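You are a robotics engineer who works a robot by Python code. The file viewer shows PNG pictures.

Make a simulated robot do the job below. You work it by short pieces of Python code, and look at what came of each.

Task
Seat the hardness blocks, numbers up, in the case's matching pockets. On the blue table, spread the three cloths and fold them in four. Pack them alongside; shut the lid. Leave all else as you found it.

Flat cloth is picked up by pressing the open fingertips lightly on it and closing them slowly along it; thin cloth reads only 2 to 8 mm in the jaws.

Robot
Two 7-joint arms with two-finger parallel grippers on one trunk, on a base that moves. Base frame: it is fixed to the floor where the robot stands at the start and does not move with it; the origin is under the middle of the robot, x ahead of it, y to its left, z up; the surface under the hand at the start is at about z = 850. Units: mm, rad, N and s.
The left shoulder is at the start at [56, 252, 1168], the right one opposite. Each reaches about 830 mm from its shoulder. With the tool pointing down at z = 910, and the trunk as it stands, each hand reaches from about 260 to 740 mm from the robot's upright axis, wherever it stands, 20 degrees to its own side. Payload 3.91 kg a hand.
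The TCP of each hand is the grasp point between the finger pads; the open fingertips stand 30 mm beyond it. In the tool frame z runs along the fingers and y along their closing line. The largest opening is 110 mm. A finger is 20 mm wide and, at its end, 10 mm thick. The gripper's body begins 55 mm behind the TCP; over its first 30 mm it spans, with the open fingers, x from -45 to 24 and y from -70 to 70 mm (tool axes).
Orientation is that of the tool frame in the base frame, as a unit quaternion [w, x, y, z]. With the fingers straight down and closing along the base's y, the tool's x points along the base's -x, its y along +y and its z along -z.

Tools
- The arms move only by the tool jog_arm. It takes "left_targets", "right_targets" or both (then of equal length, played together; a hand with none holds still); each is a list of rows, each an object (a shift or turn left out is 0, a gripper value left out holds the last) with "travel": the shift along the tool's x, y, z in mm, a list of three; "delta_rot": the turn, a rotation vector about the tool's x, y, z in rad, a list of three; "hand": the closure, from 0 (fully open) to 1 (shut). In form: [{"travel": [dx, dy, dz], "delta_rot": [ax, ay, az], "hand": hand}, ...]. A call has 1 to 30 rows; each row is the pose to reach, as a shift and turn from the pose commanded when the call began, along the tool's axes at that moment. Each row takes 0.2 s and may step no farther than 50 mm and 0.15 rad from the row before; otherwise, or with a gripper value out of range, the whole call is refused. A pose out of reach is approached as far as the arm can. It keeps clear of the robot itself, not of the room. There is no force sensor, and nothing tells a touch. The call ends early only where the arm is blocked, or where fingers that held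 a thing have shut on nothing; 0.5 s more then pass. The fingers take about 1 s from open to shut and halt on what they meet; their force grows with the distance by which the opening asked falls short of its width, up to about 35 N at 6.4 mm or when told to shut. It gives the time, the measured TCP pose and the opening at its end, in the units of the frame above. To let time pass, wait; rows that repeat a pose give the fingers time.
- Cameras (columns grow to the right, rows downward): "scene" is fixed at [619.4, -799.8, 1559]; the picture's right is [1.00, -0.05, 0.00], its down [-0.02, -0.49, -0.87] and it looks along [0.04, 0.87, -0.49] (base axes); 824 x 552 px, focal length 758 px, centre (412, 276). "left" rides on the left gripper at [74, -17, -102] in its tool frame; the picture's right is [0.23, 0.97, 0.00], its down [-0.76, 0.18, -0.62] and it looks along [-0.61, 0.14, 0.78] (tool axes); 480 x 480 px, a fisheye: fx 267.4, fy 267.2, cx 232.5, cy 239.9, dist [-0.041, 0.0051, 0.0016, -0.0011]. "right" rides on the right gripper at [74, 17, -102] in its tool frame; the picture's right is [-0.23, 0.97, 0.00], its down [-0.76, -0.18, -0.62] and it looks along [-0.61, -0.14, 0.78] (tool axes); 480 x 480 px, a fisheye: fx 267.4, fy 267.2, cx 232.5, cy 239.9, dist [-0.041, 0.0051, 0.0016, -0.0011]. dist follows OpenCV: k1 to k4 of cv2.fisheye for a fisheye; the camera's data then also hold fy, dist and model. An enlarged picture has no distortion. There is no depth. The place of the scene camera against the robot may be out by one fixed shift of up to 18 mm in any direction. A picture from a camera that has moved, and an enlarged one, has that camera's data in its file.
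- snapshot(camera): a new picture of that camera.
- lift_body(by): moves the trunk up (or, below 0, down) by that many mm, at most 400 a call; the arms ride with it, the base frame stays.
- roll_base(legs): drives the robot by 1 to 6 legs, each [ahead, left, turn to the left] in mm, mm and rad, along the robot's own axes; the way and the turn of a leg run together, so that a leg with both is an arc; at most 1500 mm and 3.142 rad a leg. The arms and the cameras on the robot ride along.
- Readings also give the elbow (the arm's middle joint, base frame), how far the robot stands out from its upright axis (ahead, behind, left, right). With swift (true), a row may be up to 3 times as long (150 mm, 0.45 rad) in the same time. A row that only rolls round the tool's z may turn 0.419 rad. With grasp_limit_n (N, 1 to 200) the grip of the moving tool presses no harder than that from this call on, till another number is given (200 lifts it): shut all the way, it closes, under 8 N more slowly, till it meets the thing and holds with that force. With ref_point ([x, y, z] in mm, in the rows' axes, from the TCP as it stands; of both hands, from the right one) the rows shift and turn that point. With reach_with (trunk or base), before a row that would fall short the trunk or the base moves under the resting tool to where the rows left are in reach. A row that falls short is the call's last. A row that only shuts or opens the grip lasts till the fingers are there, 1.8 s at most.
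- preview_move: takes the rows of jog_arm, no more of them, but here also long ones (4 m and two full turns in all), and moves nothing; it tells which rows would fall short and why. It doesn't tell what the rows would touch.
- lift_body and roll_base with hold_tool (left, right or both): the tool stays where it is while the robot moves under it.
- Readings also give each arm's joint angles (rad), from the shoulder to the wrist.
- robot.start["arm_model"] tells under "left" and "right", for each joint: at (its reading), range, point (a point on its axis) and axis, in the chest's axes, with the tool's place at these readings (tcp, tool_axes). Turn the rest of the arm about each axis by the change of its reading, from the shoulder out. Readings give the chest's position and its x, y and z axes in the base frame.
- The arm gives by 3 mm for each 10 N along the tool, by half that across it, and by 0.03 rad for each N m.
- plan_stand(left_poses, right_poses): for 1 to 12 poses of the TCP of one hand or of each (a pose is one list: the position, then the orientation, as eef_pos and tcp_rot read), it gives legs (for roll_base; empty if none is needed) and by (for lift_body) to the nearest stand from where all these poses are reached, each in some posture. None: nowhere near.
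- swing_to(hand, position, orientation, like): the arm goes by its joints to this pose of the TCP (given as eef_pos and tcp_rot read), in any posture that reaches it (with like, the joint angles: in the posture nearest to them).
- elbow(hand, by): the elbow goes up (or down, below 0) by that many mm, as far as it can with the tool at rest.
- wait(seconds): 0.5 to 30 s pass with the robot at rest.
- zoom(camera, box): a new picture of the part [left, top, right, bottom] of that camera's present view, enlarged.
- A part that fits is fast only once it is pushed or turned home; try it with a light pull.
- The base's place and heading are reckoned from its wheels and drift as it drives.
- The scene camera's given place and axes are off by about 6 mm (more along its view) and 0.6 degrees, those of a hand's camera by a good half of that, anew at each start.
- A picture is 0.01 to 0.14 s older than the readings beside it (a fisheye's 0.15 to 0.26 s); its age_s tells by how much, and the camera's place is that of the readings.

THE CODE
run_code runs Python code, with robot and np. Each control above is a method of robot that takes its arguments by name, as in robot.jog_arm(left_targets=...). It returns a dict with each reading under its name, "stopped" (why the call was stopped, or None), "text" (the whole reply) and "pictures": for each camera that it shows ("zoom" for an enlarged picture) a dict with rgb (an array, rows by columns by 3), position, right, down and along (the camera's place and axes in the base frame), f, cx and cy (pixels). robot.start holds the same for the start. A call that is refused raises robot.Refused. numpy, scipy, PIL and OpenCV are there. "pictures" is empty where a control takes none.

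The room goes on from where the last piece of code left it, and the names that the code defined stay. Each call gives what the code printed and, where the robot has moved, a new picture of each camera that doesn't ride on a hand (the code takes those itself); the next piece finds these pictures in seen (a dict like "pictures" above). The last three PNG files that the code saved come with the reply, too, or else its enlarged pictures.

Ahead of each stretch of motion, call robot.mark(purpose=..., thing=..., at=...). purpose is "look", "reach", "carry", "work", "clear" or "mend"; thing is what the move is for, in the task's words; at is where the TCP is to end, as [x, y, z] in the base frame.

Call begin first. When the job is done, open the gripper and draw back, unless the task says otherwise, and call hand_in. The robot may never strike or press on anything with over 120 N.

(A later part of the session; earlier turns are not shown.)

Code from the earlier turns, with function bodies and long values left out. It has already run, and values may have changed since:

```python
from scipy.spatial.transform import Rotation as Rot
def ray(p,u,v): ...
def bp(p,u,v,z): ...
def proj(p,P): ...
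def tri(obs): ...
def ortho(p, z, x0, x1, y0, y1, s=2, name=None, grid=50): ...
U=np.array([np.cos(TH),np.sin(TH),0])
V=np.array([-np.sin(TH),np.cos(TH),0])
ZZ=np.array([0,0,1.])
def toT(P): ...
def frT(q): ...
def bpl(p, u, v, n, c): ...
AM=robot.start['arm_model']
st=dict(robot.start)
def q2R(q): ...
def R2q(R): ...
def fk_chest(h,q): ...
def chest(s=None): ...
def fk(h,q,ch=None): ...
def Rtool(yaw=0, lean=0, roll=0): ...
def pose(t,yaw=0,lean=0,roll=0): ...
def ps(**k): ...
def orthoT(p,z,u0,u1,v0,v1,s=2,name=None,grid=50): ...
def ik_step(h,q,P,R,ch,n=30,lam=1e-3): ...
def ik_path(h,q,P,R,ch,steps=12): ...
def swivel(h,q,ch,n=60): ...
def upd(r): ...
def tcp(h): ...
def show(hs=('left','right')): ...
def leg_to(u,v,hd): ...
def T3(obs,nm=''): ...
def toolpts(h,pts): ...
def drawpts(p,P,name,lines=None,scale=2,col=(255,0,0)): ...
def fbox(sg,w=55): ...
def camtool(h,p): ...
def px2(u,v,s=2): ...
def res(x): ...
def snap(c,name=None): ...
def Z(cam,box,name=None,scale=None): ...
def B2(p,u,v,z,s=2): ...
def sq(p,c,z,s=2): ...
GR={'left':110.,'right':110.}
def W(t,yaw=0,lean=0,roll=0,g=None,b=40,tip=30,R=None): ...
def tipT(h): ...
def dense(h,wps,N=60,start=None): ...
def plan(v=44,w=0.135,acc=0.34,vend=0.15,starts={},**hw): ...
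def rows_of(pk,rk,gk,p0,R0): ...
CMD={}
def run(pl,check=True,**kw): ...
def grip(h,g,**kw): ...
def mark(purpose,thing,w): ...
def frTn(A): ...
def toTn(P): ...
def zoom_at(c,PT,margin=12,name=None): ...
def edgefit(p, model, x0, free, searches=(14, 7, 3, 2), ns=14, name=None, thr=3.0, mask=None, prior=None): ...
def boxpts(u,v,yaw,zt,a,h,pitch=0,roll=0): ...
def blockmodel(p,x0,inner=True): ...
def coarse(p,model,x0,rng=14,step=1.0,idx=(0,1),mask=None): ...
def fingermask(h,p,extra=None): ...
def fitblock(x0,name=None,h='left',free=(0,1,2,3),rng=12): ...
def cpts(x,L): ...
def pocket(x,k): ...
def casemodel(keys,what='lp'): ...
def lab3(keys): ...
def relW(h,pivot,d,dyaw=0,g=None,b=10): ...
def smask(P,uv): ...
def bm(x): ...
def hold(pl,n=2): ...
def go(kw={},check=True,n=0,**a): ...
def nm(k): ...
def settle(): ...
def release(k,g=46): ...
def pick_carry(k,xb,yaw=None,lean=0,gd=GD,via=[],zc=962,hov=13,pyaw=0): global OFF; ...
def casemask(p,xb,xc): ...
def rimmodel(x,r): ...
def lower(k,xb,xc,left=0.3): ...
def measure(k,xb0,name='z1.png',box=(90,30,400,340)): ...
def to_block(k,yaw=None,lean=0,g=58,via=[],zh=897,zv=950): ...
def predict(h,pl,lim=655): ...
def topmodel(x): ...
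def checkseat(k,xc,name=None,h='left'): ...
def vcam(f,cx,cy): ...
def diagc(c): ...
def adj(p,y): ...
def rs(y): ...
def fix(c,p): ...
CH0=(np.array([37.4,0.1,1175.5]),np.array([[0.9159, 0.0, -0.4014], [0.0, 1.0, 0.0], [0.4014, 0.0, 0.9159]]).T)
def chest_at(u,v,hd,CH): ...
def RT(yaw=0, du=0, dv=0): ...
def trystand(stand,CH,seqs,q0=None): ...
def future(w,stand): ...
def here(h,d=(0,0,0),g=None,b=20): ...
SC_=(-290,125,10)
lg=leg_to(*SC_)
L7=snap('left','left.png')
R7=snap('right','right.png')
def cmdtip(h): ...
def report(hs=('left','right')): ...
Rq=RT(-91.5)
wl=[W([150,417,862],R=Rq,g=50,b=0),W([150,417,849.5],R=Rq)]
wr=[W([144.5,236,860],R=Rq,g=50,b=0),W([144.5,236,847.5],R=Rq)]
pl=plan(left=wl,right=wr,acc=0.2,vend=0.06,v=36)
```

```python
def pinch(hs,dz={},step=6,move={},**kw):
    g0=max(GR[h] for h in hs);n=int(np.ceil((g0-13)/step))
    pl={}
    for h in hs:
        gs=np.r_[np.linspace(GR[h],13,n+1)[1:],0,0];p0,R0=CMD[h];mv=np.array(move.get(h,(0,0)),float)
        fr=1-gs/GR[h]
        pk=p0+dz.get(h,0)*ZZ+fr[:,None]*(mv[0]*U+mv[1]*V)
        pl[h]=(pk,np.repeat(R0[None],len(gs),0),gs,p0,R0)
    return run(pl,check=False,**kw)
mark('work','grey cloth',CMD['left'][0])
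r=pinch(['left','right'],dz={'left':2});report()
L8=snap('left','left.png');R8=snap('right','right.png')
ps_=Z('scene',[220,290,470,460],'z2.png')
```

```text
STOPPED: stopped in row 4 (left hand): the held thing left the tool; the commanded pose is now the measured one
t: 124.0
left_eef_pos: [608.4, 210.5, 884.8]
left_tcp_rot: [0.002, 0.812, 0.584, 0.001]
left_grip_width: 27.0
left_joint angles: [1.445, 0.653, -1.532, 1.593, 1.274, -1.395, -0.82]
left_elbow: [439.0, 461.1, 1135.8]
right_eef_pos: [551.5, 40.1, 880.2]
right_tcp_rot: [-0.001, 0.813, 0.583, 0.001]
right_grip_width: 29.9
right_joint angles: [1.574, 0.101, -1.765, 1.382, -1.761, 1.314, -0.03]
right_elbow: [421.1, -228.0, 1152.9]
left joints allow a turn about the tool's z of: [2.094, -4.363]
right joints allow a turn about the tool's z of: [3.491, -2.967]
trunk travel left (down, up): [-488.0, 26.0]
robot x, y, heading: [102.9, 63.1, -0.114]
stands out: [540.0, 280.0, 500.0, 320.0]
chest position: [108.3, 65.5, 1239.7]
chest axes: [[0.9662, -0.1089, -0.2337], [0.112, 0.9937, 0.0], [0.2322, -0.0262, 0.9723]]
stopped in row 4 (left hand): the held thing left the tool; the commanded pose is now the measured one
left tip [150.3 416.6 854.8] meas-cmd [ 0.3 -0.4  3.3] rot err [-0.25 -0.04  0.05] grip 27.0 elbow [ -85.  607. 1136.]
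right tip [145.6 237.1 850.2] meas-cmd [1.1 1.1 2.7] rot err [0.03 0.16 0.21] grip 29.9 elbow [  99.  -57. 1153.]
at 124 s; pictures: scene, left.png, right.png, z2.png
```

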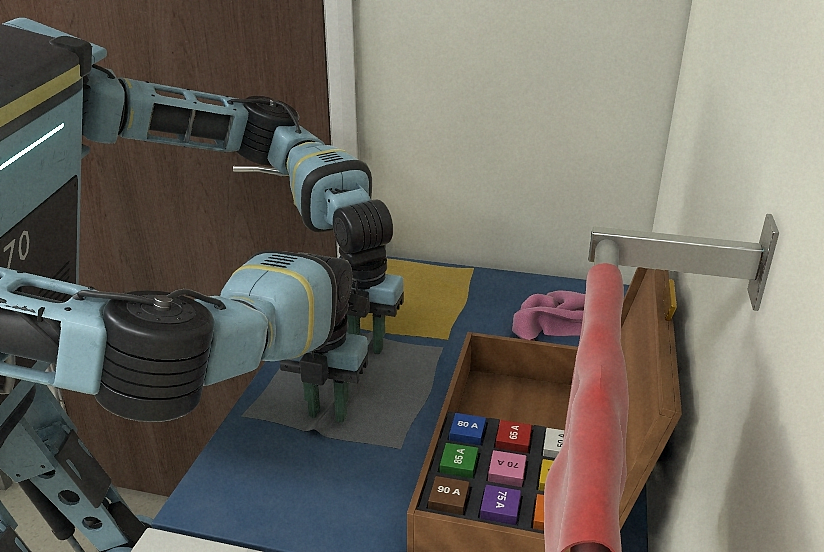

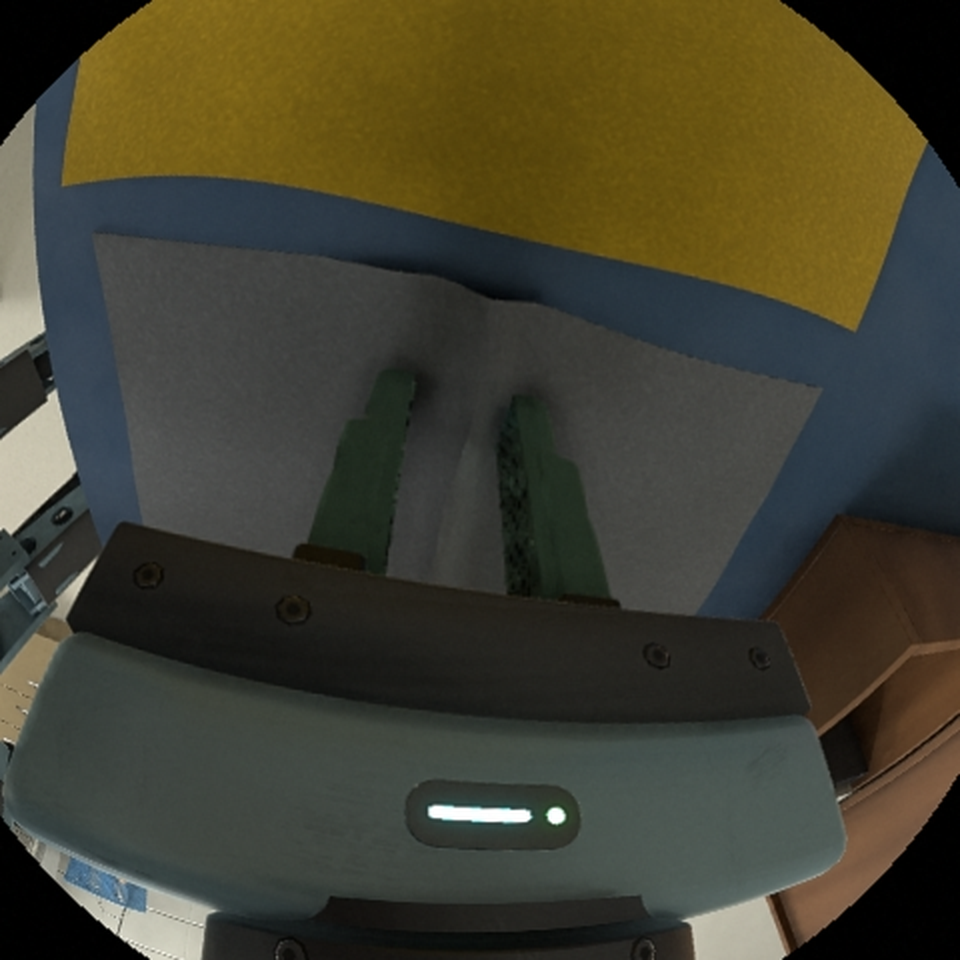

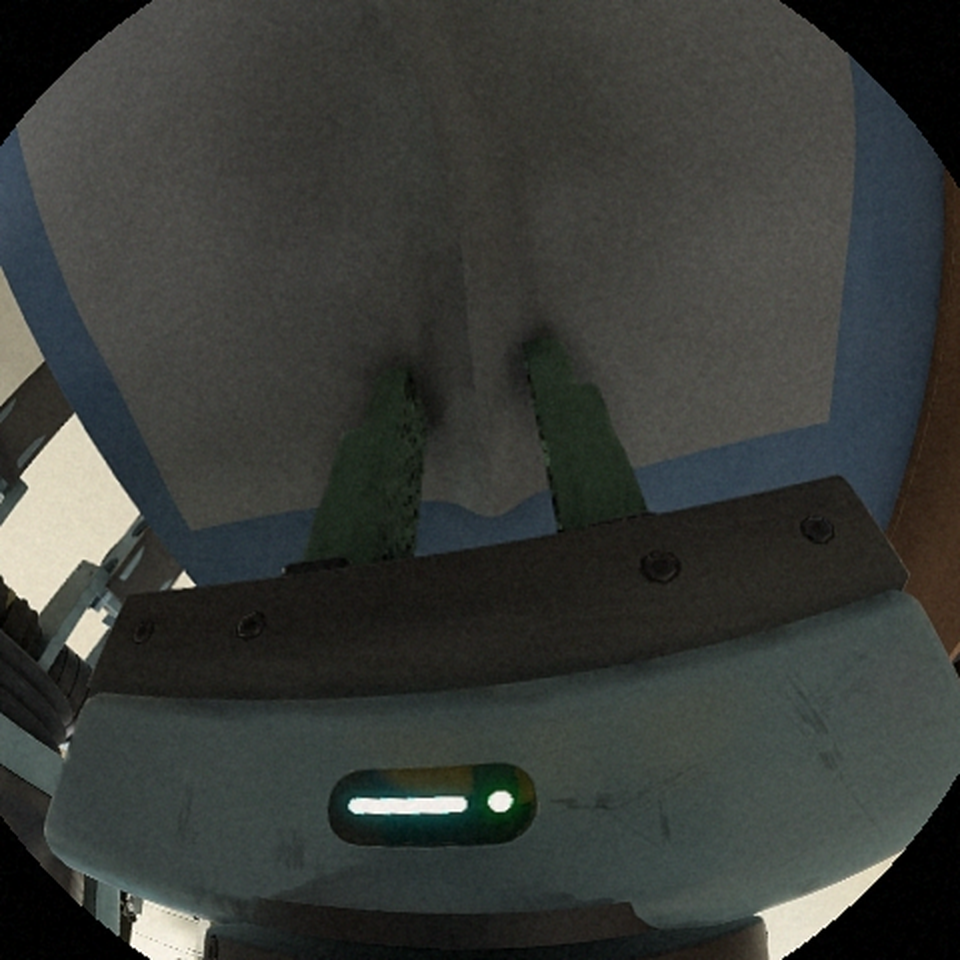

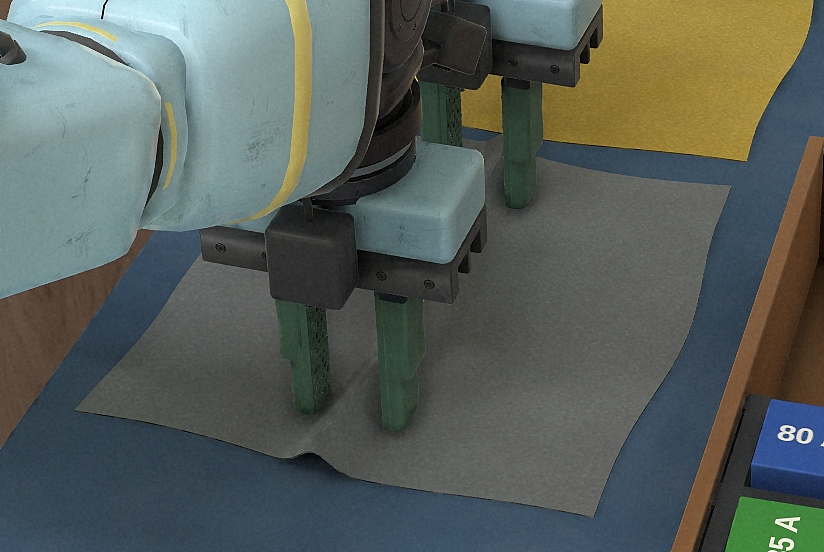

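```python
def sync(hs=('left','right')):
    for h in hs: CMD[h]=tcp(h);GR[h]=float(st[h+'_grip_width'])
sync()
r=pinch(['left','right'],dz={'left':-2.3,'right':-2.3},step=8,grasp_limit_n=200);report()
L8=snap('left','left.png');R8=snap('right','right.png')
ps_=Z('scene',[220,290,470,460],'z2.png')
```

```text
left tip [149.8 416.2 854.5] meas-cmd [-0.5 -0.4  2. ] rot err [-0.32  0.05  0.16] grip 2.2 elbow [ -86.  607. 1136.]
right tip [144.5 237.1 849.7] meas-cmd [-1.   0.   1.8] rot err [-0.07  0.09  0.09] grip 1.9 elbow [  98.  -58. 1152.]
at 130 s; pictures: scene, left.png, right.png, z2.png
```

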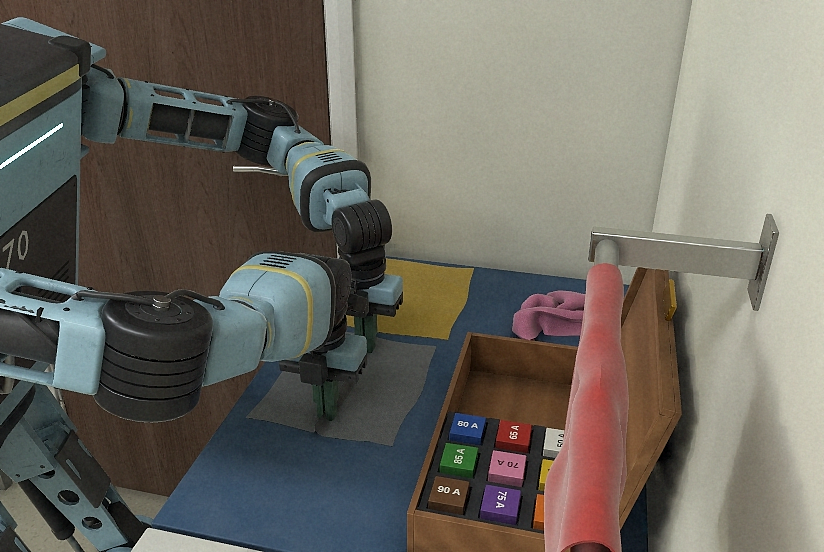

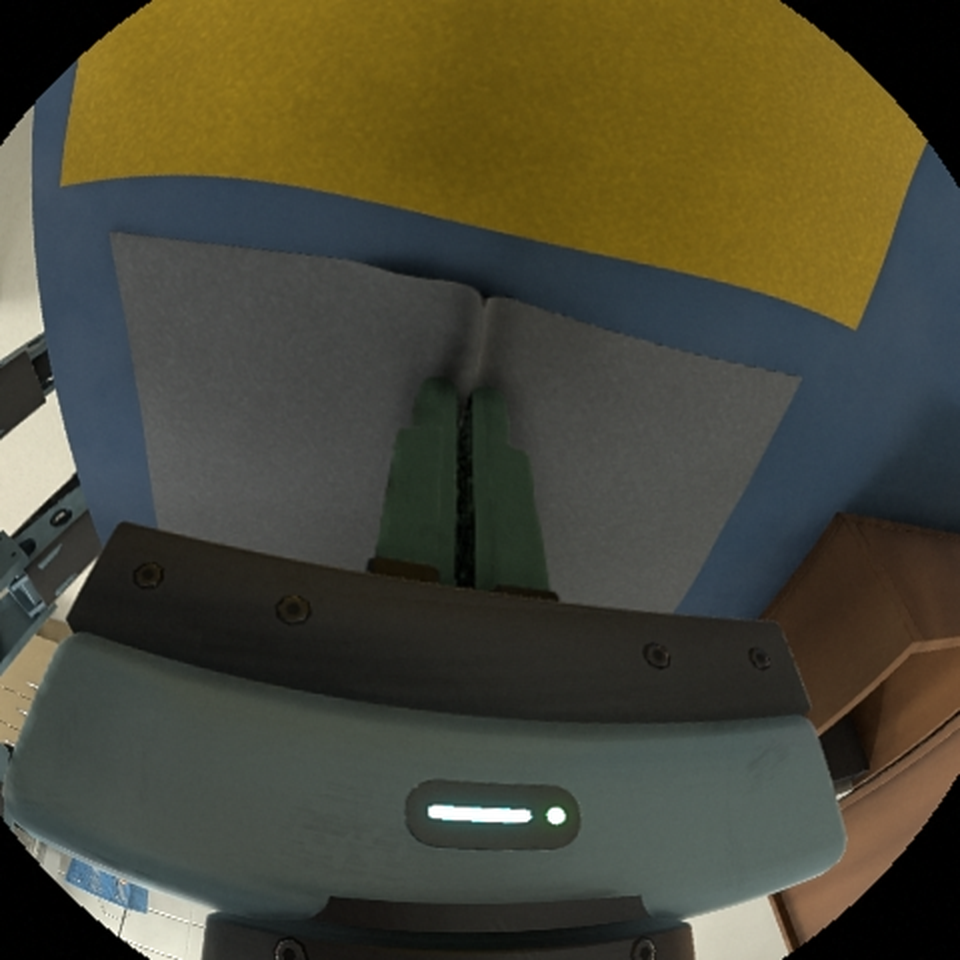

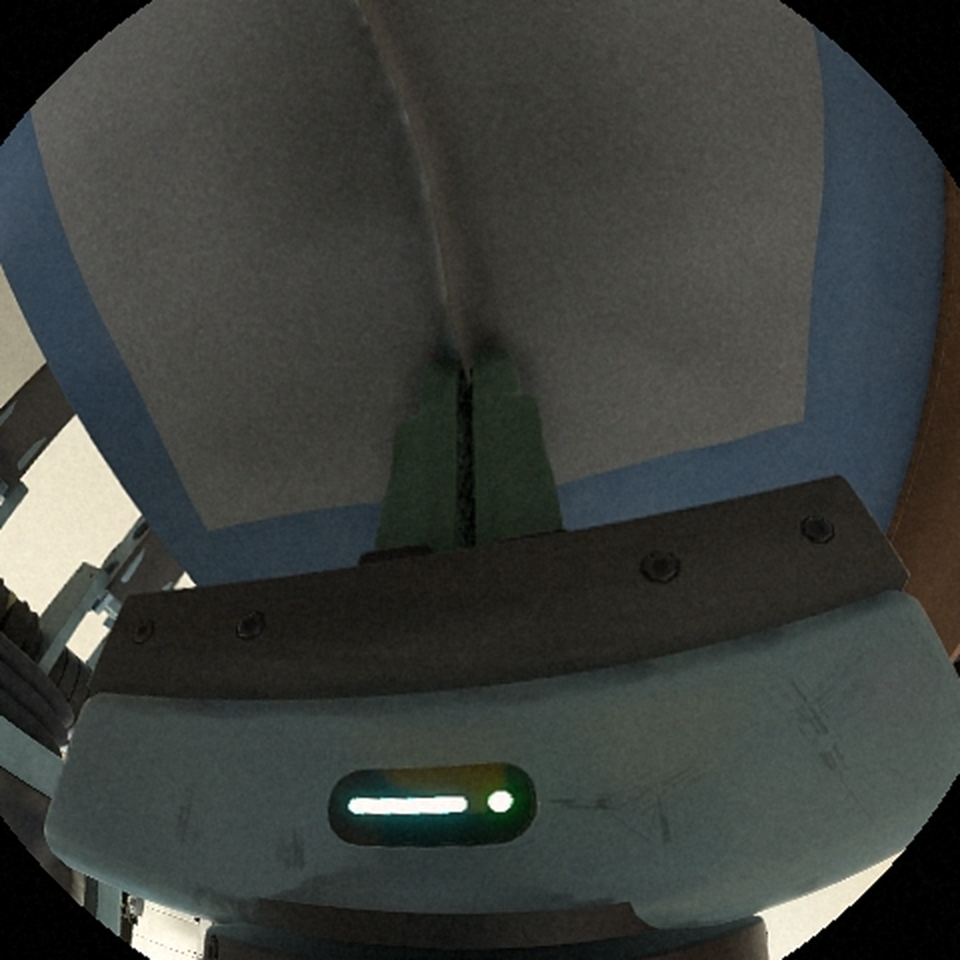

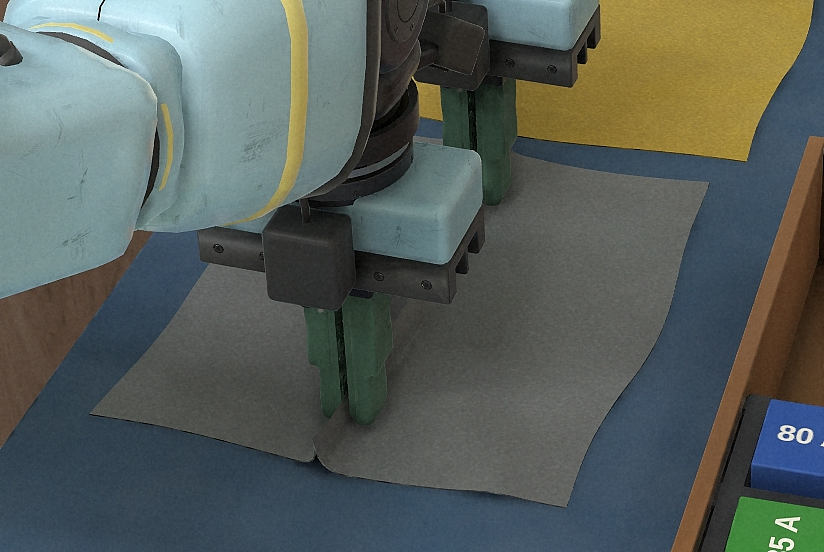

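```python
def cgo(hs_wps,n=0,kw={},chk=True,**a):
    pl=plan(starts={h:CMD[h] for h in hs_wps},**hs_wps,**a)
    if chk:
        for h in hs_wps: predict(h,pl,lim=668)
    return run(hold(pl,n) if n else pl,**kw)
wl=[W([152,416,945],R=Rq,b=50),W([245,416,1000],R=Rq)];wr=[W([149,237,940.5],R=Rq,b=50),W([245,237,995.5],R=Rq)]
mark('work','grey cloth',wl[-1])
r=cgo(dict(left=wl,right=wr),v=26);settle();report()
L8=snap('left','left.png');R8=snap('right','right.png')
ps_=Z('scene',[290,250,540,450],'z2.png')
```

```text
left rows 10 elbow v max 613.0 end [ -30.  556. 1207.] [ 1.7   0.45 -1.43  1.22  1.45 -1.63 -1.03]
right rows 10 elbow v max -37.0 end [ 104.  -37. 1229.] [ 1.79  0.05 -1.61  1.06 -1.56  1.53 -0.35]
left tip [244.4 416.4 999.8] meas-cmd [-0.6  0.4 -0.2] rot err [-0.07  0.09  0.21] grip 2.2 elbow [ -29.  557. 1205.]
right tip [244.7 237.1 994.6] meas-cmd [-0.3  0.1 -0.9] rot err [ 0.   0.  -0.2] grip 1.9 elbow [ 105.  -38. 1227.]
at 133 s; pictures: scene, left.png, right.png, z2.png
```

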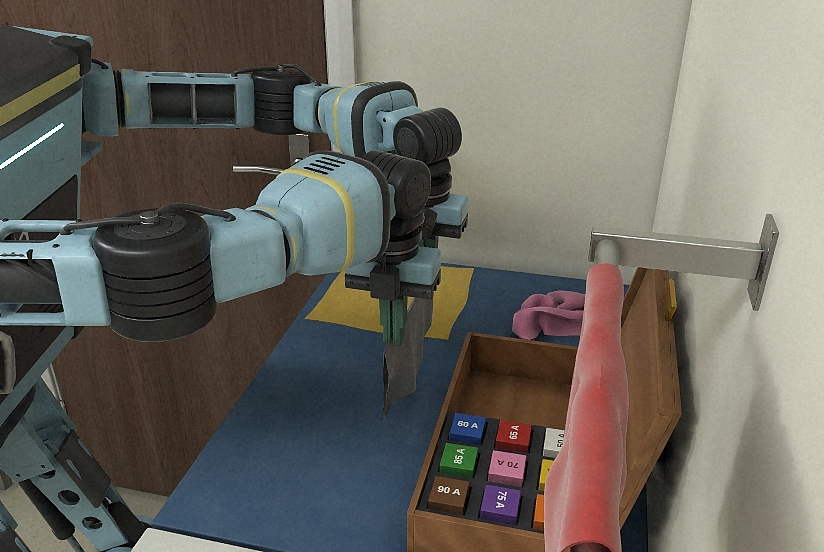

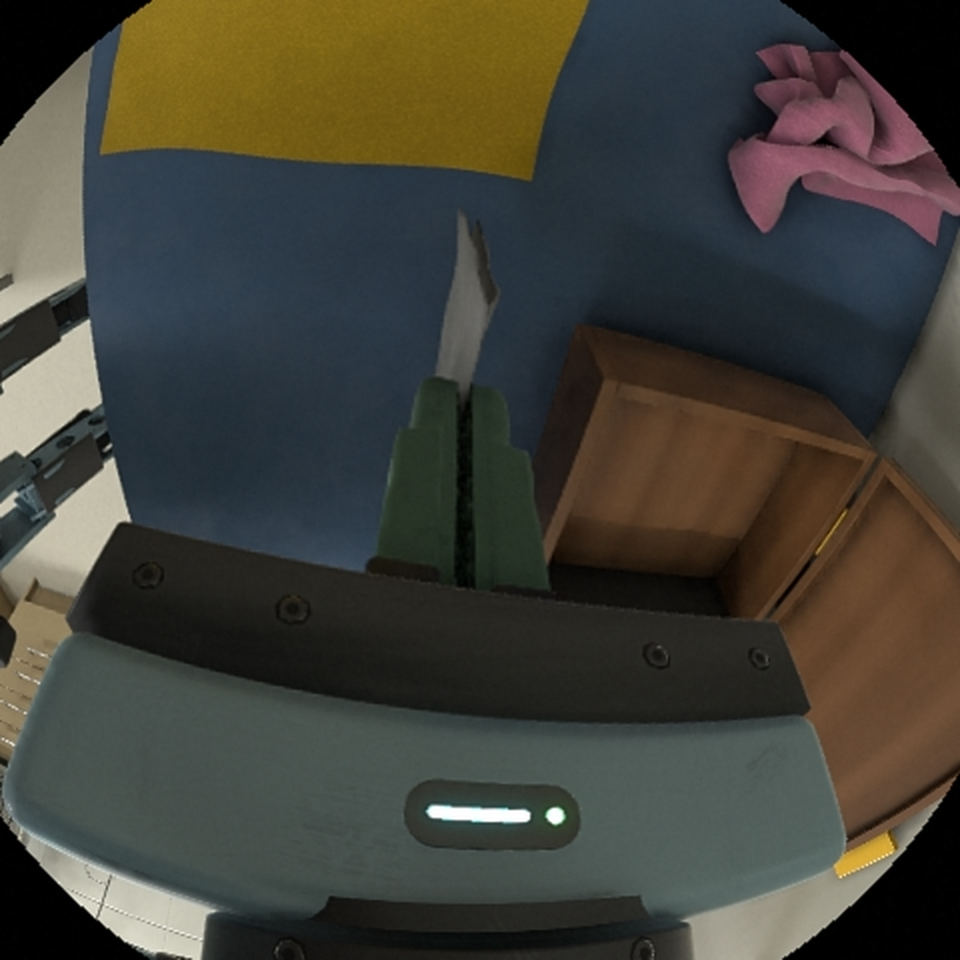

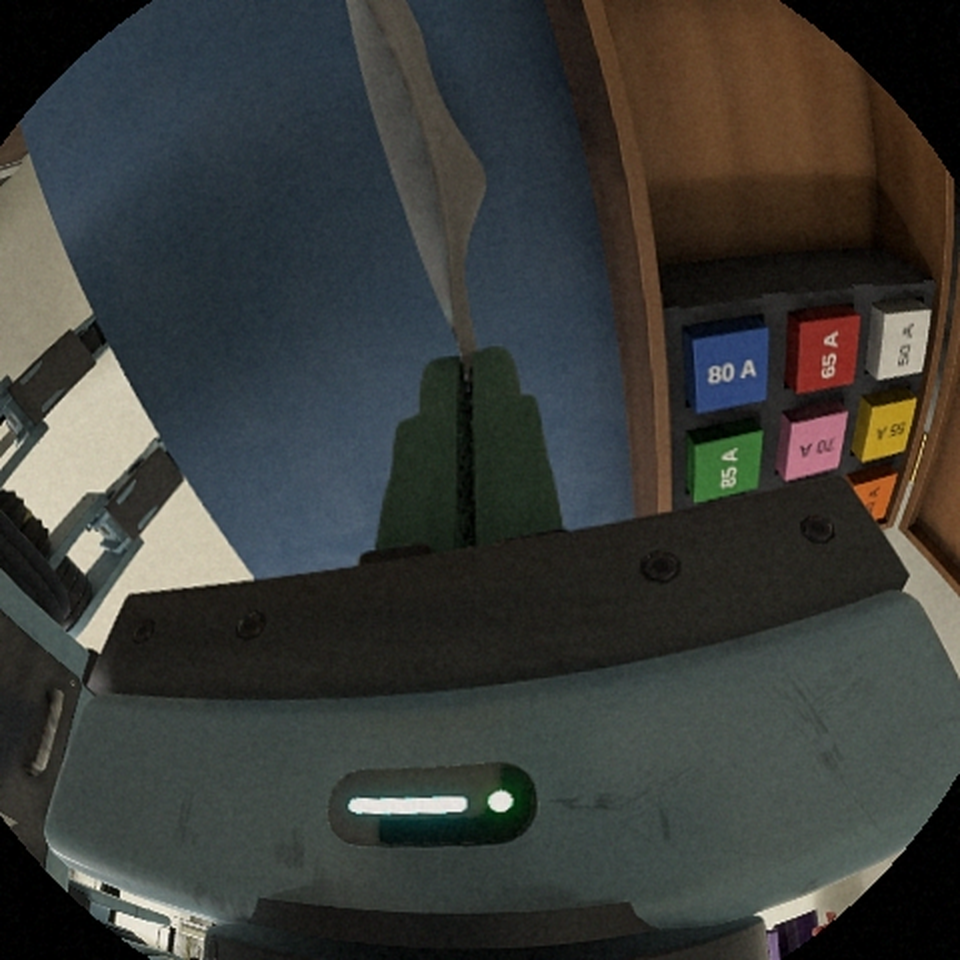

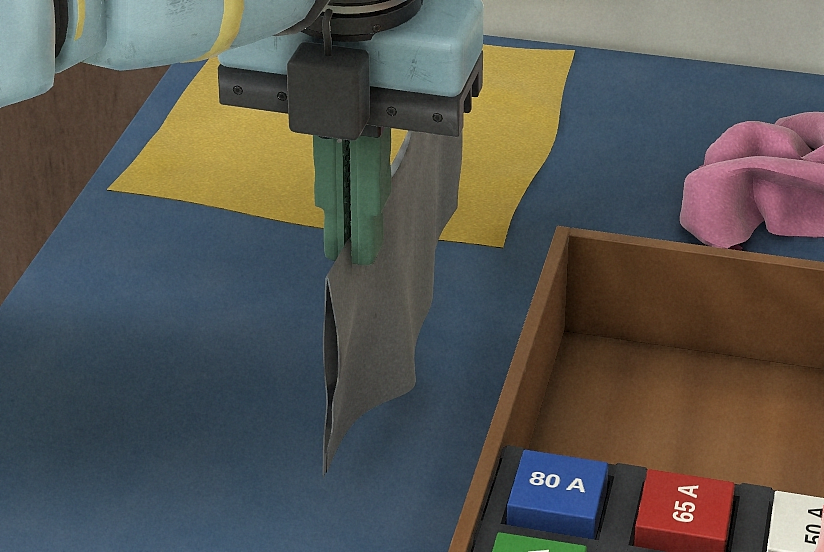

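```python
ZS={'left':854.5,'right':849.8}
def lay2(vl,vr,u0,u1,h0=128,tilt=30,he=10,yaw=-90):
    o={}
    for h,v in(('left',vl),('right',vr)):
        z=ZS[h];o[h]=[W([u0,v,z+h0],R=RT(yaw,4),b=15),W([u0+(u1-u0)*0.55,v,z+h0*0.45],R=RT(yaw,tilt*0.7),b=40),W([u1,v,z+he],R=RT(yaw,tilt))]
    return o
o=lay2(414,234,250,105)
mark('work','grey cloth',o['left'][-1])
r=cgo(o,v=20);report()
L8=snap('left','left.png');R8=snap('right','right.png')
ps_=Z('scene',[250,290,500,470],'z2.png')
```

```text
left rows 14 elbow v max 665.0 end [-171.  665. 1126.] [ 1.29  0.94 -1.58  2.15  0.57 -1.17 -0.35]
right rows 14 elbow v max -33.0 end [  96.  -33. 1167.] [ 1.64  0.02 -1.99  1.79 -2.31  1.47  0.57]
left tip [104.7 413.6 863.7] meas-cmd [-0.3 -0.4 -0.8] rot err [ 0.23 -0.17  0.21] grip 2.2 elbow [-172.  665. 1124.]
right tip [103.6 233.8 858.8] meas-cmd [-1.4 -0.2 -1. ] rot err [0.38 0.27 0.07] grip 1.9 elbow [  96.  -35. 1163.]
at 137 s; pictures: scene, left.png, right.png, z2.png
```

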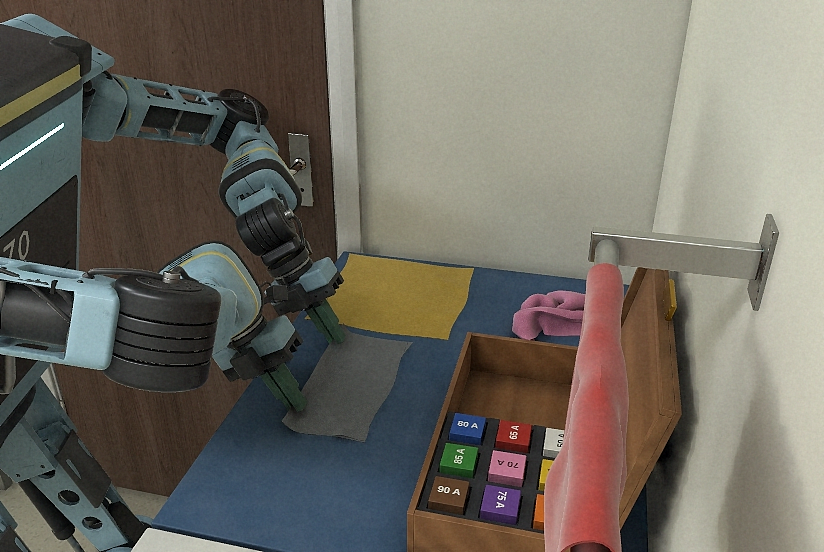

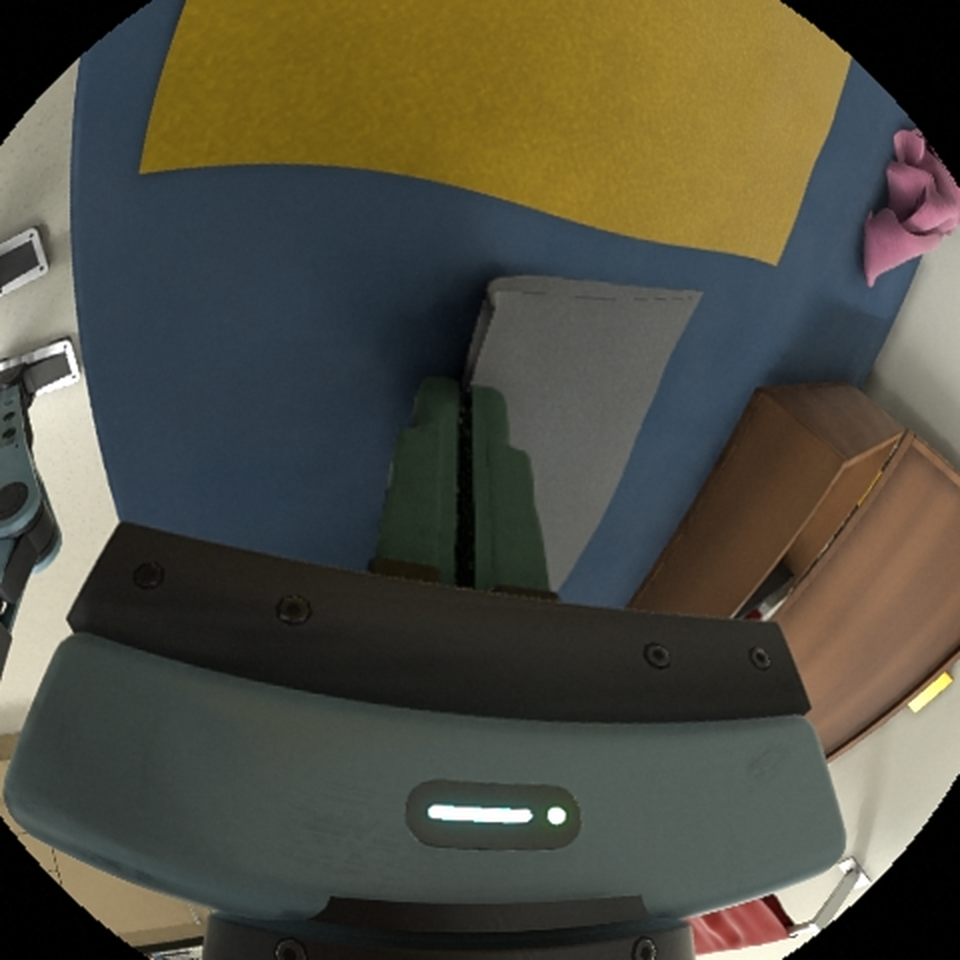

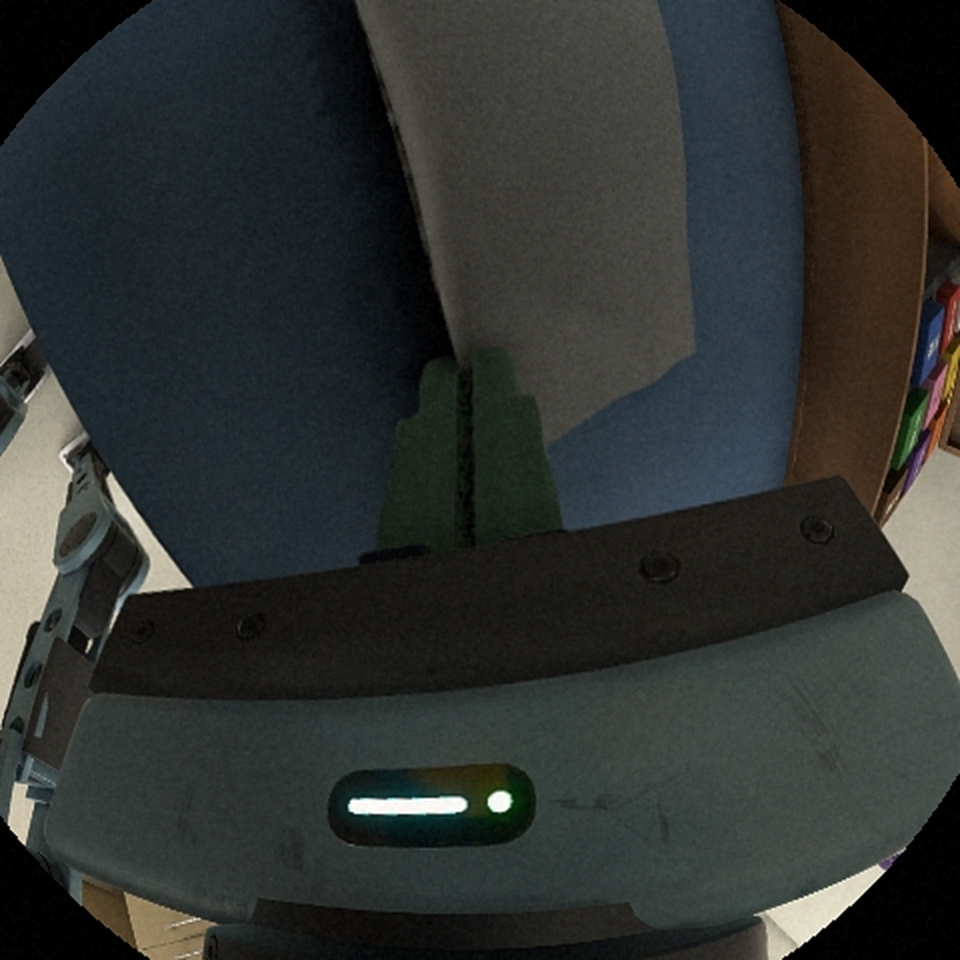

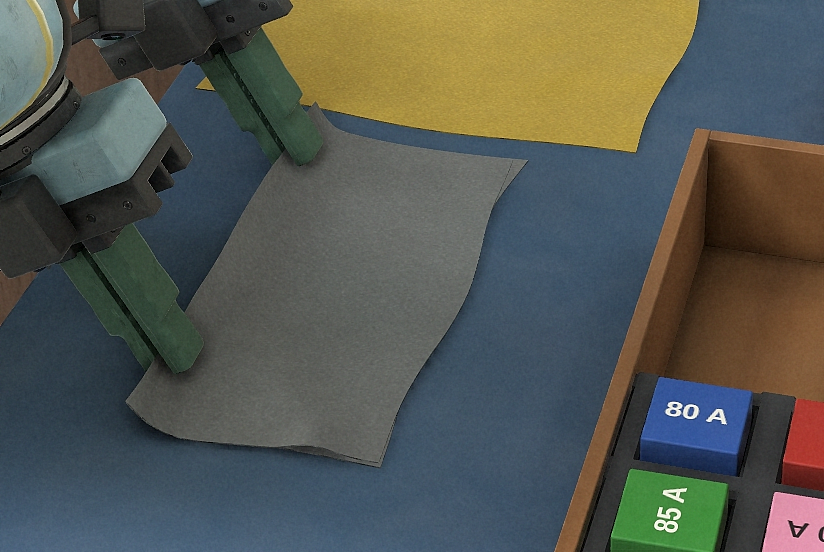

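```python
def hand_pts(h):
    P=[];sg=-1 if h=='left' else 1
    for y in np.linspace(-58,58,7):
        for x in(-12,12):P.append([x,y,-68,14])
    for y in(-25,0,25):P.append([0,y,-85,26])
    for z in(-66,-80):
        for y in(-8,8):P.append([-33,y,z,13])
    P+=[[0,0,-115,38],[0,0,-145,38],[0,0,-190,55],[74,sg*17,-108,24],[50,sg*10,-125,12]]
    for z in(22,5,-12,-30,-45):P.append([0,0,z,13])
    return np.array(P,float)
def spheres(h,q,ch):
    p,R,pts,_=fk(h,q,ch);H=hand_pts(h);S=[np.c_[p+H[:,:3]@R.T,H[:,3]]]
    for a,b,rr in((pts[1],pts[3],[55,52,48,45,45,58]),(pts[3],pts[5],[58,45,50,60,60,50])):
        S.append(np.c_[np.linspace(a,b,len(rr)),rr])
    return np.vstack(S)
def gap(ql,qr,ch):
    A=spheres('left',ql,ch);B=spheres('right',qr,ch)
    D=np.linalg.norm(A[:,None,:3]-B[None,:,:3],axis=2)-A[:,3:4]-B[:,3][None];i,j=np.unravel_index(D.argmin(),D.shape);return round(D.min()),int(i),int(j)
def pair(c,ang,half,lean=10,tilt=0,zs=0,leanR=None):
    # crease through c (u,v); ang: direction from the right hand to the left hand, deg from +v toward -u (counter-clockwise); fingers tilt along the normal n
    a=np.radians(ang);e=np.array([-np.sin(a),np.cos(a)]);n=np.array([np.cos(a),np.sin(a)]);o={}
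    n3=n[0]*U+n[1]*V;e3=e[0]*U+e[1]*V
    for h,sg,ln in(('left',1,lean),('right',-1,lean if leanR is None else leanR)):
        R=Rot.from_rotvec(-e3*np.radians(tilt)).as_matrix()@Rtool(ang-90*sg,ln)
        o[h]=([c[0]+sg*half*e[0],c[1]+sg*half*e[1],ZS[h]+zs],R)
    return o
def trypairs(stand,CH,seq,q):
    ch=chest_at(*stand,CH);q={h:np.array(x,float) for h,x in q.items()};print('stand',stand,CH[0][2].round())
    for o in seq:
        s=''
        for h,(t,R) in o.items():
            lo,hi=np.array(AM[h]['range']).T;q[h],e=ik_path(h,q[h],frT(t)-30*R[:,2],R,ch);bad=[i+1 for i in range(7) if not lo[i]+0.03<q[h][i]<hi[i]-0.03]
            s+=f"{h[0]} {np.round(t)} e{e:.2f} {q[h]} el {toT(fk(h,q[h],ch)[2][3]).round()} {bad or ''} | "
        print(s,'gap',gap(q['left'],q['right'],ch))
print('now gap',gap(st['left_joint angles'],st['right_joint angles'],chest()))
q0={'left':[1.6,0.75,-1.5,1.7,1.4,-1.5,0.7],'right':[1.7,0.1,-1.6,1.2,1.5,-1.5,-1.0]}
seq=[pair((165,325),90,38,zs=80),pair((165,325),90,38),pair((165,325),90,38,zs=140),pair((230,200),45,38,zs=145),pair((295,80),0,38,zs=135),pair((160,80),0,38,tilt=30,zs=10),pair((155,80),0,38,zs=135),pair((25,80),0,38,tilt=20,zs=10)]
trypairs((-290,128,10.5),CH0,seq,q0)
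```

```text
now gap (41, 20, 24)
stand (-290, 128, 10.5) 1176.0
l [127. 325. 934.] e0.00 [ 1.79  0.63 -1.41  2.08  1.29 -1.63  1.24] el [ -35.  606. 1118.]  | r [203. 325. 930.] e0.00 [ 1.9  -0.22 -1.49  0.81  1.61 -1.65 -1.93] el [ 104.   48. 1144.]  |  gap (19, 17, 18)
l [127. 325. 854.] e0.00 [ 1.66  0.63 -1.51  2.04  1.12 -1.51  1.23] el [ -44.  604. 1079.]  | r [203. 325. 850.] e0.00 [ 1.78 -0.25 -1.55  0.72  1.55 -1.54 -1.99] el [  94.   57. 1104.]  |  gap (19, 17, 18)
l [127. 325. 994.] e0.00 [ 1.89  0.61 -1.33  2.08  1.43 -1.72  1.24] el [ -28.  604. 1149.]  | r [203. 325. 990.] e0.00 [ 2.   -0.23 -1.43  0.8   1.65 -1.74 -1.91] el [ 104.   50. 1176.]  |  gap (19, 17, 18)
l [ 203.  227. 1000.] e0.00 [ 1.92  0.31 -1.35  1.65  1.47 -1.62  0.36] el [  26.  517. 1154.]  | r [257. 173. 995.] e0.00 [ 1.96  0.32 -1.39  1.34  1.67 -1.66 -1.14] el [ 144. -125. 1164.]  |  gap (19, 17, 18)
l [295. 118. 990.] e0.00 [ 1.98 -0.23 -1.36  0.7   1.53 -1.58 -0.82] el [  50.  341. 1171.]  | r [295.  42. 985.] e0.00 [ 1.93  0.69 -1.38  1.56  1.61 -1.57 -0.52] el [ 116. -244. 1157.]  |  gap (19, 17, 18)
l [160. 118. 864.] e0.00 [ 1.75  0.14 -1.71  1.9   0.76 -1.34  0.07] el [  34.  463. 1086.]  | r [160.  42. 860.] e0.00 [ 1.62  0.88 -1.65  2.39  0.6  -1.41  0.17] el [  70. -302. 1081.]  |  gap (19, 18, 17)
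l [155. 118. 990.] e0.00 [ 1.92  0.07 -1.39  1.57  1.55 -1.58 -0.26] el [  48.  441. 1153.]  | r [155.  42. 985.] e0.00 [ 1.91  0.86 -1.37  2.13  1.63 -1.54 -0.12] el [  89. -294. 1156.]  |  gap (19, 17, 18)
l [ 25. 118. 864.] e0.00 [ 1.74  0.11 -1.75  2.21  0.87 -1.51  0.35] el [  35.  453. 1083.]  | r [ 25.  42. 860.] e0.00 [ 1.58  0.78 -1.75  2.67  0.65 -1.63  0.46] el [  81. -276. 1063.] [4] |  gap (19, 18, 17)
at 137 s; pictures: none, as the robot has not moved
```

```python
q0={'left':[1.6,0.75,-1.5,1.7,1.4,-1.5,0.7],'right':[1.9,-0.2,-1.5,0.9,-1.55,1.6,1.2]}
def P2(c,zs=0,tilt=0,ang=90,half=38): return pair(c,ang,half,lean=12,leanR=8,tilt=tilt,zs=zs)
seq=[P2((165,325),80),P2((165,325)),P2((165,325),140),P2((215,170),135,3),P2((215,35),10,18),P2((80,170),135,3),P2((80,35),10,18)]
trypairs((-290,128,10.5),CH0,seq,q0)
seq=[P2((165,325),140),P2((215,20),135,-3),P2((215,150),10,-20),P2((80,20),135,-3),P2((80,150),10,-20)]
trypairs((-290,128,10.5),CH0,seq,q0)
```

```text
stand (-290, 128, 10.5) 1176.0
l [127. 325. 934.] e0.00 [ 1.79  0.64 -1.41  2.11  1.26 -1.63  1.26] el [ -37.  608. 1117.]  | r [203. 325. 930.] e0.00 [ 1.91 -0.2  -1.51  0.86 -1.54  1.63  1.25] el [ 107.   44. 1146.]  |  gap (19, 17, 18)
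l [127. 325. 854.] e0.00 [ 1.66  0.64 -1.51  2.07  1.08 -1.51  1.24] el [ -46.  606. 1078.]  | r [203. 325. 850.] e0.00 [ 1.79 -0.23 -1.57  0.78 -1.61  1.52  1.2 ] el [  97.   51. 1105.]  |  gap (19, 17, 18)
l [127. 325. 994.] e0.00 [ 1.89  0.62 -1.33  2.1   1.4  -1.71  1.26] el [ -30.  606. 1148.]  | r [203. 325. 990.] e0.00 [ 2.01 -0.21 -1.45  0.85 -1.5   1.72  1.26] el [ 107.   45. 1178.]  |  gap (19, 17, 18)
l [177. 170. 990.] e0.00 [ 1.94  0.1  -1.42  1.68  1.33 -1.73  1.35] el [  46.  452. 1158.]  | r [253. 170. 985.] e0.00 [ 1.96  0.29 -1.42  1.31 -1.48  1.7   1.21] el [ 145. -114. 1164.]  |  gap (19, 17, 18)
l [177.  35. 864.] e0.00 [ 1.8  -0.5  -1.71  0.96  1.17 -1.68  1.27] el [  20.  253. 1112.] [2] | r [253.  35. 860.] e0.00 [ 1.65  0.77 -1.38  1.6  -1.52  1.35  0.93] el [  91. -273. 1087.]  |  gap (8, 23, 40)
l [ 42. 170. 990.] e0.00 [ 1.89  0.12 -1.38  2.14  1.39 -1.87  1.78] el [  44.  457. 1143.]  | r [118. 170. 985.] e0.00 [ 1.93  0.38 -1.4   1.85 -1.44  1.66  1.66] el [ 143. -146. 1155.]  |  gap (19, 17, 18)
l [ 42.  35. 864.] e0.00 [ 1.77 -0.43 -1.73  1.49  1.23 -1.83  1.72] el [  26.  274. 1101.] [2] | r [118.  35. 860.] e0.00 [ 1.58  0.96 -1.43  2.14 -1.65  1.26  1.29] el [  53. -325. 1088.]  |  gap (19, 17, 18)
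stand (-290, 128, 10.5) 1176.0
l [127. 325. 994.] e0.00 [ 1.9   0.63 -1.34  2.1   1.4  -1.7   1.26] el [ -31.  606. 1150.]  | r [203. 325. 990.] e0.00 [ 2.01 -0.21 -1.45  0.85 -1.5   1.72  1.26] el [ 107.   45. 1178.]  |  gap (19, 17, 18)
l [177.  20. 990.] e0.00 [ 1.95 -0.28 -1.42  1.3   1.3  -1.63  1.38] el [  47.  325. 1162.]  | r [253.  20. 985.] e0.00 [ 1.96  0.64 -1.44  1.57 -1.48  1.8   1.14] el [ 123. -229. 1166.]  |  gap (16, 23, 41)
l [177. 150. 864.] e0.00 [ 1.63  0.29 -1.47  1.76  1.14 -1.24  1.31] el [  10.  507. 1058.]  | r [253. 150. 860.] e0.00 [ 1.83  0.06 -1.65  1.02 -1.66  1.79  1.18] el [ 133.  -40. 1115.]  |  gap (18, 23, 41)
l [ 42.  20. 990.] e0.00 [ 1.91 -0.26 -1.41  1.77  1.31 -1.76  1.8 ] el [  48.  330. 1148.]  | r [118.  20. 985.] e0.00 [ 1.93  0.78 -1.39  2.11 -1.39  1.77  1.55] el [ 103. -271. 1159.]  |  gap (19, 17, 18)
l [ 42. 150. 864.] e0.00 [ 1.6   0.37 -1.58  2.23  0.95 -1.34  1.71] el [  -5.  532. 1048.]  | r [118. 150. 860.] e0.00 [ 1.8   0.19 -1.66  1.61 -1.6   1.8   1.67] el [ 137.  -81. 1104.]  |  gap (19, 17, 18)
at 137 s; pictures: none, as the robot has not moved
```

```python
def predict2(pl,lim=672,mingap=8,verbose=True):
    ch=chest();q={h:np.array(st[h+'_joint angles']) for h in('left','right')};n=len(next(iter(pl.values()))[0]);G=[];E=[];bad=set()
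    for i in range(n):
        for h in pl:
            q[h],e=ik_step(h,q[h],pl[h][0][i],pl[h][1][i],ch);lo,hi=np.array(AM[h]['range']).T
            bad|={(h,j+1) for j in range(7) if not lo[j]+0.02<q[h][j]<hi[j]-0.02}
            if e>0.01:bad.add((h,'reach'))
        G.append(gap(q['left'],q['right'],ch)[0]);E.append(toT(fk('left',q['left'],ch)[2][3]))
    E=np.array(E)
    if verbose: print('rows',n,'min gap',min(G),'left elbow v max',E[:,1].max().round(),'bad',bad,'q',q['left'],q['right'])
    assert min(G)>=mingap,'arms too near';assert E[:,1].max()<lim,'elbow near wall'
def cgo(hs_wps,n=0,kw={},mingap=8,dry=False,lim=672,**a):
    pl=plan(starts={h:CMD[h] for h in hs_wps},**hs_wps,**a);predict2(pl,mingap=mingap,lim=lim)
    if dry:return pl
    r=run(hold(pl,n) if n else pl,**kw)
    if r is None: raise Exception('preview refused')
    if r.get('stopped'): sync()
    return r
def crel(h,d=(0,0,0),g=None,b=10,tool=0):
    p,R=CMD[h];return dict(p=p+d[0]*U+d[1]*V+d[2]*ZZ+tool*R[:,2],R=R,g=g,b=b)
def PW(o,g=None,b=30): return {h:W(t,R=R,g=g,b=b) for h,(t,R) in o.items()}
mark('clear','grey cloth',frT([110,385,1010]))
wl=[crel('left',(-1,0,4),g=16,b=0),crel('left',(-8,0,35),g=24,b=20),W([110,385,ZS['left']+125],R=Rtool(0,12),g=70)]
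wr=[crel('right',(-1,0,4),g=16,b=0),crel('right',(-8,0,35),g=24,b=20),W([205,250,ZS['right']+125],R=Rtool(-180,8),g=70)]
pl=cgo(dict(left=wl,right=wr),dry=True)
# the fingers open before the hands rise
r=run({h:(np.array([CMD[h][0]+2*ZZ]*3),np.array([CMD[h][1]]*3),np.array([12.,14.,14.]),*CMD[h]) for h in('left','right')},check=False)
wl=wl[1:];wr=wr[1:]
r=cgo(dict(left=wl,right=wr));settle();report()
L8=snap('left','left.png');R8=snap('right','right.png')
```

```text
rows 17 min gap 32 left elbow v max 669.0 bad set() q [ 1.33  0.74 -1.13  2.07  1.13 -1.71  1.  ] [ 1.62  0.01 -1.38  1.05 -1.69  1.69  1.21]
rows 16 min gap 32 left elbow v max 670.0 bad set() q [ 1.33  0.74 -1.13  2.07  1.13 -1.71  1.  ] [ 1.63  0.01 -1.4   1.05 -1.68  1.68  1.21]
left tip [109.2 384.7 978.7] meas-cmd [-0.8 -0.3 -0.8] rot err [-0.26 -0.03  0.27] grip 70.1 elbow [-113.  627. 1126.]
right tip [204.7 249.6 974.5] meas-cmd [-0.3 -0.4 -0.3] rot err [-0.13  0.25 -0.28] grip 68.9 elbow [  98.  -26. 1181.]
at 141 s; pictures: scene, left.png, right.png
```

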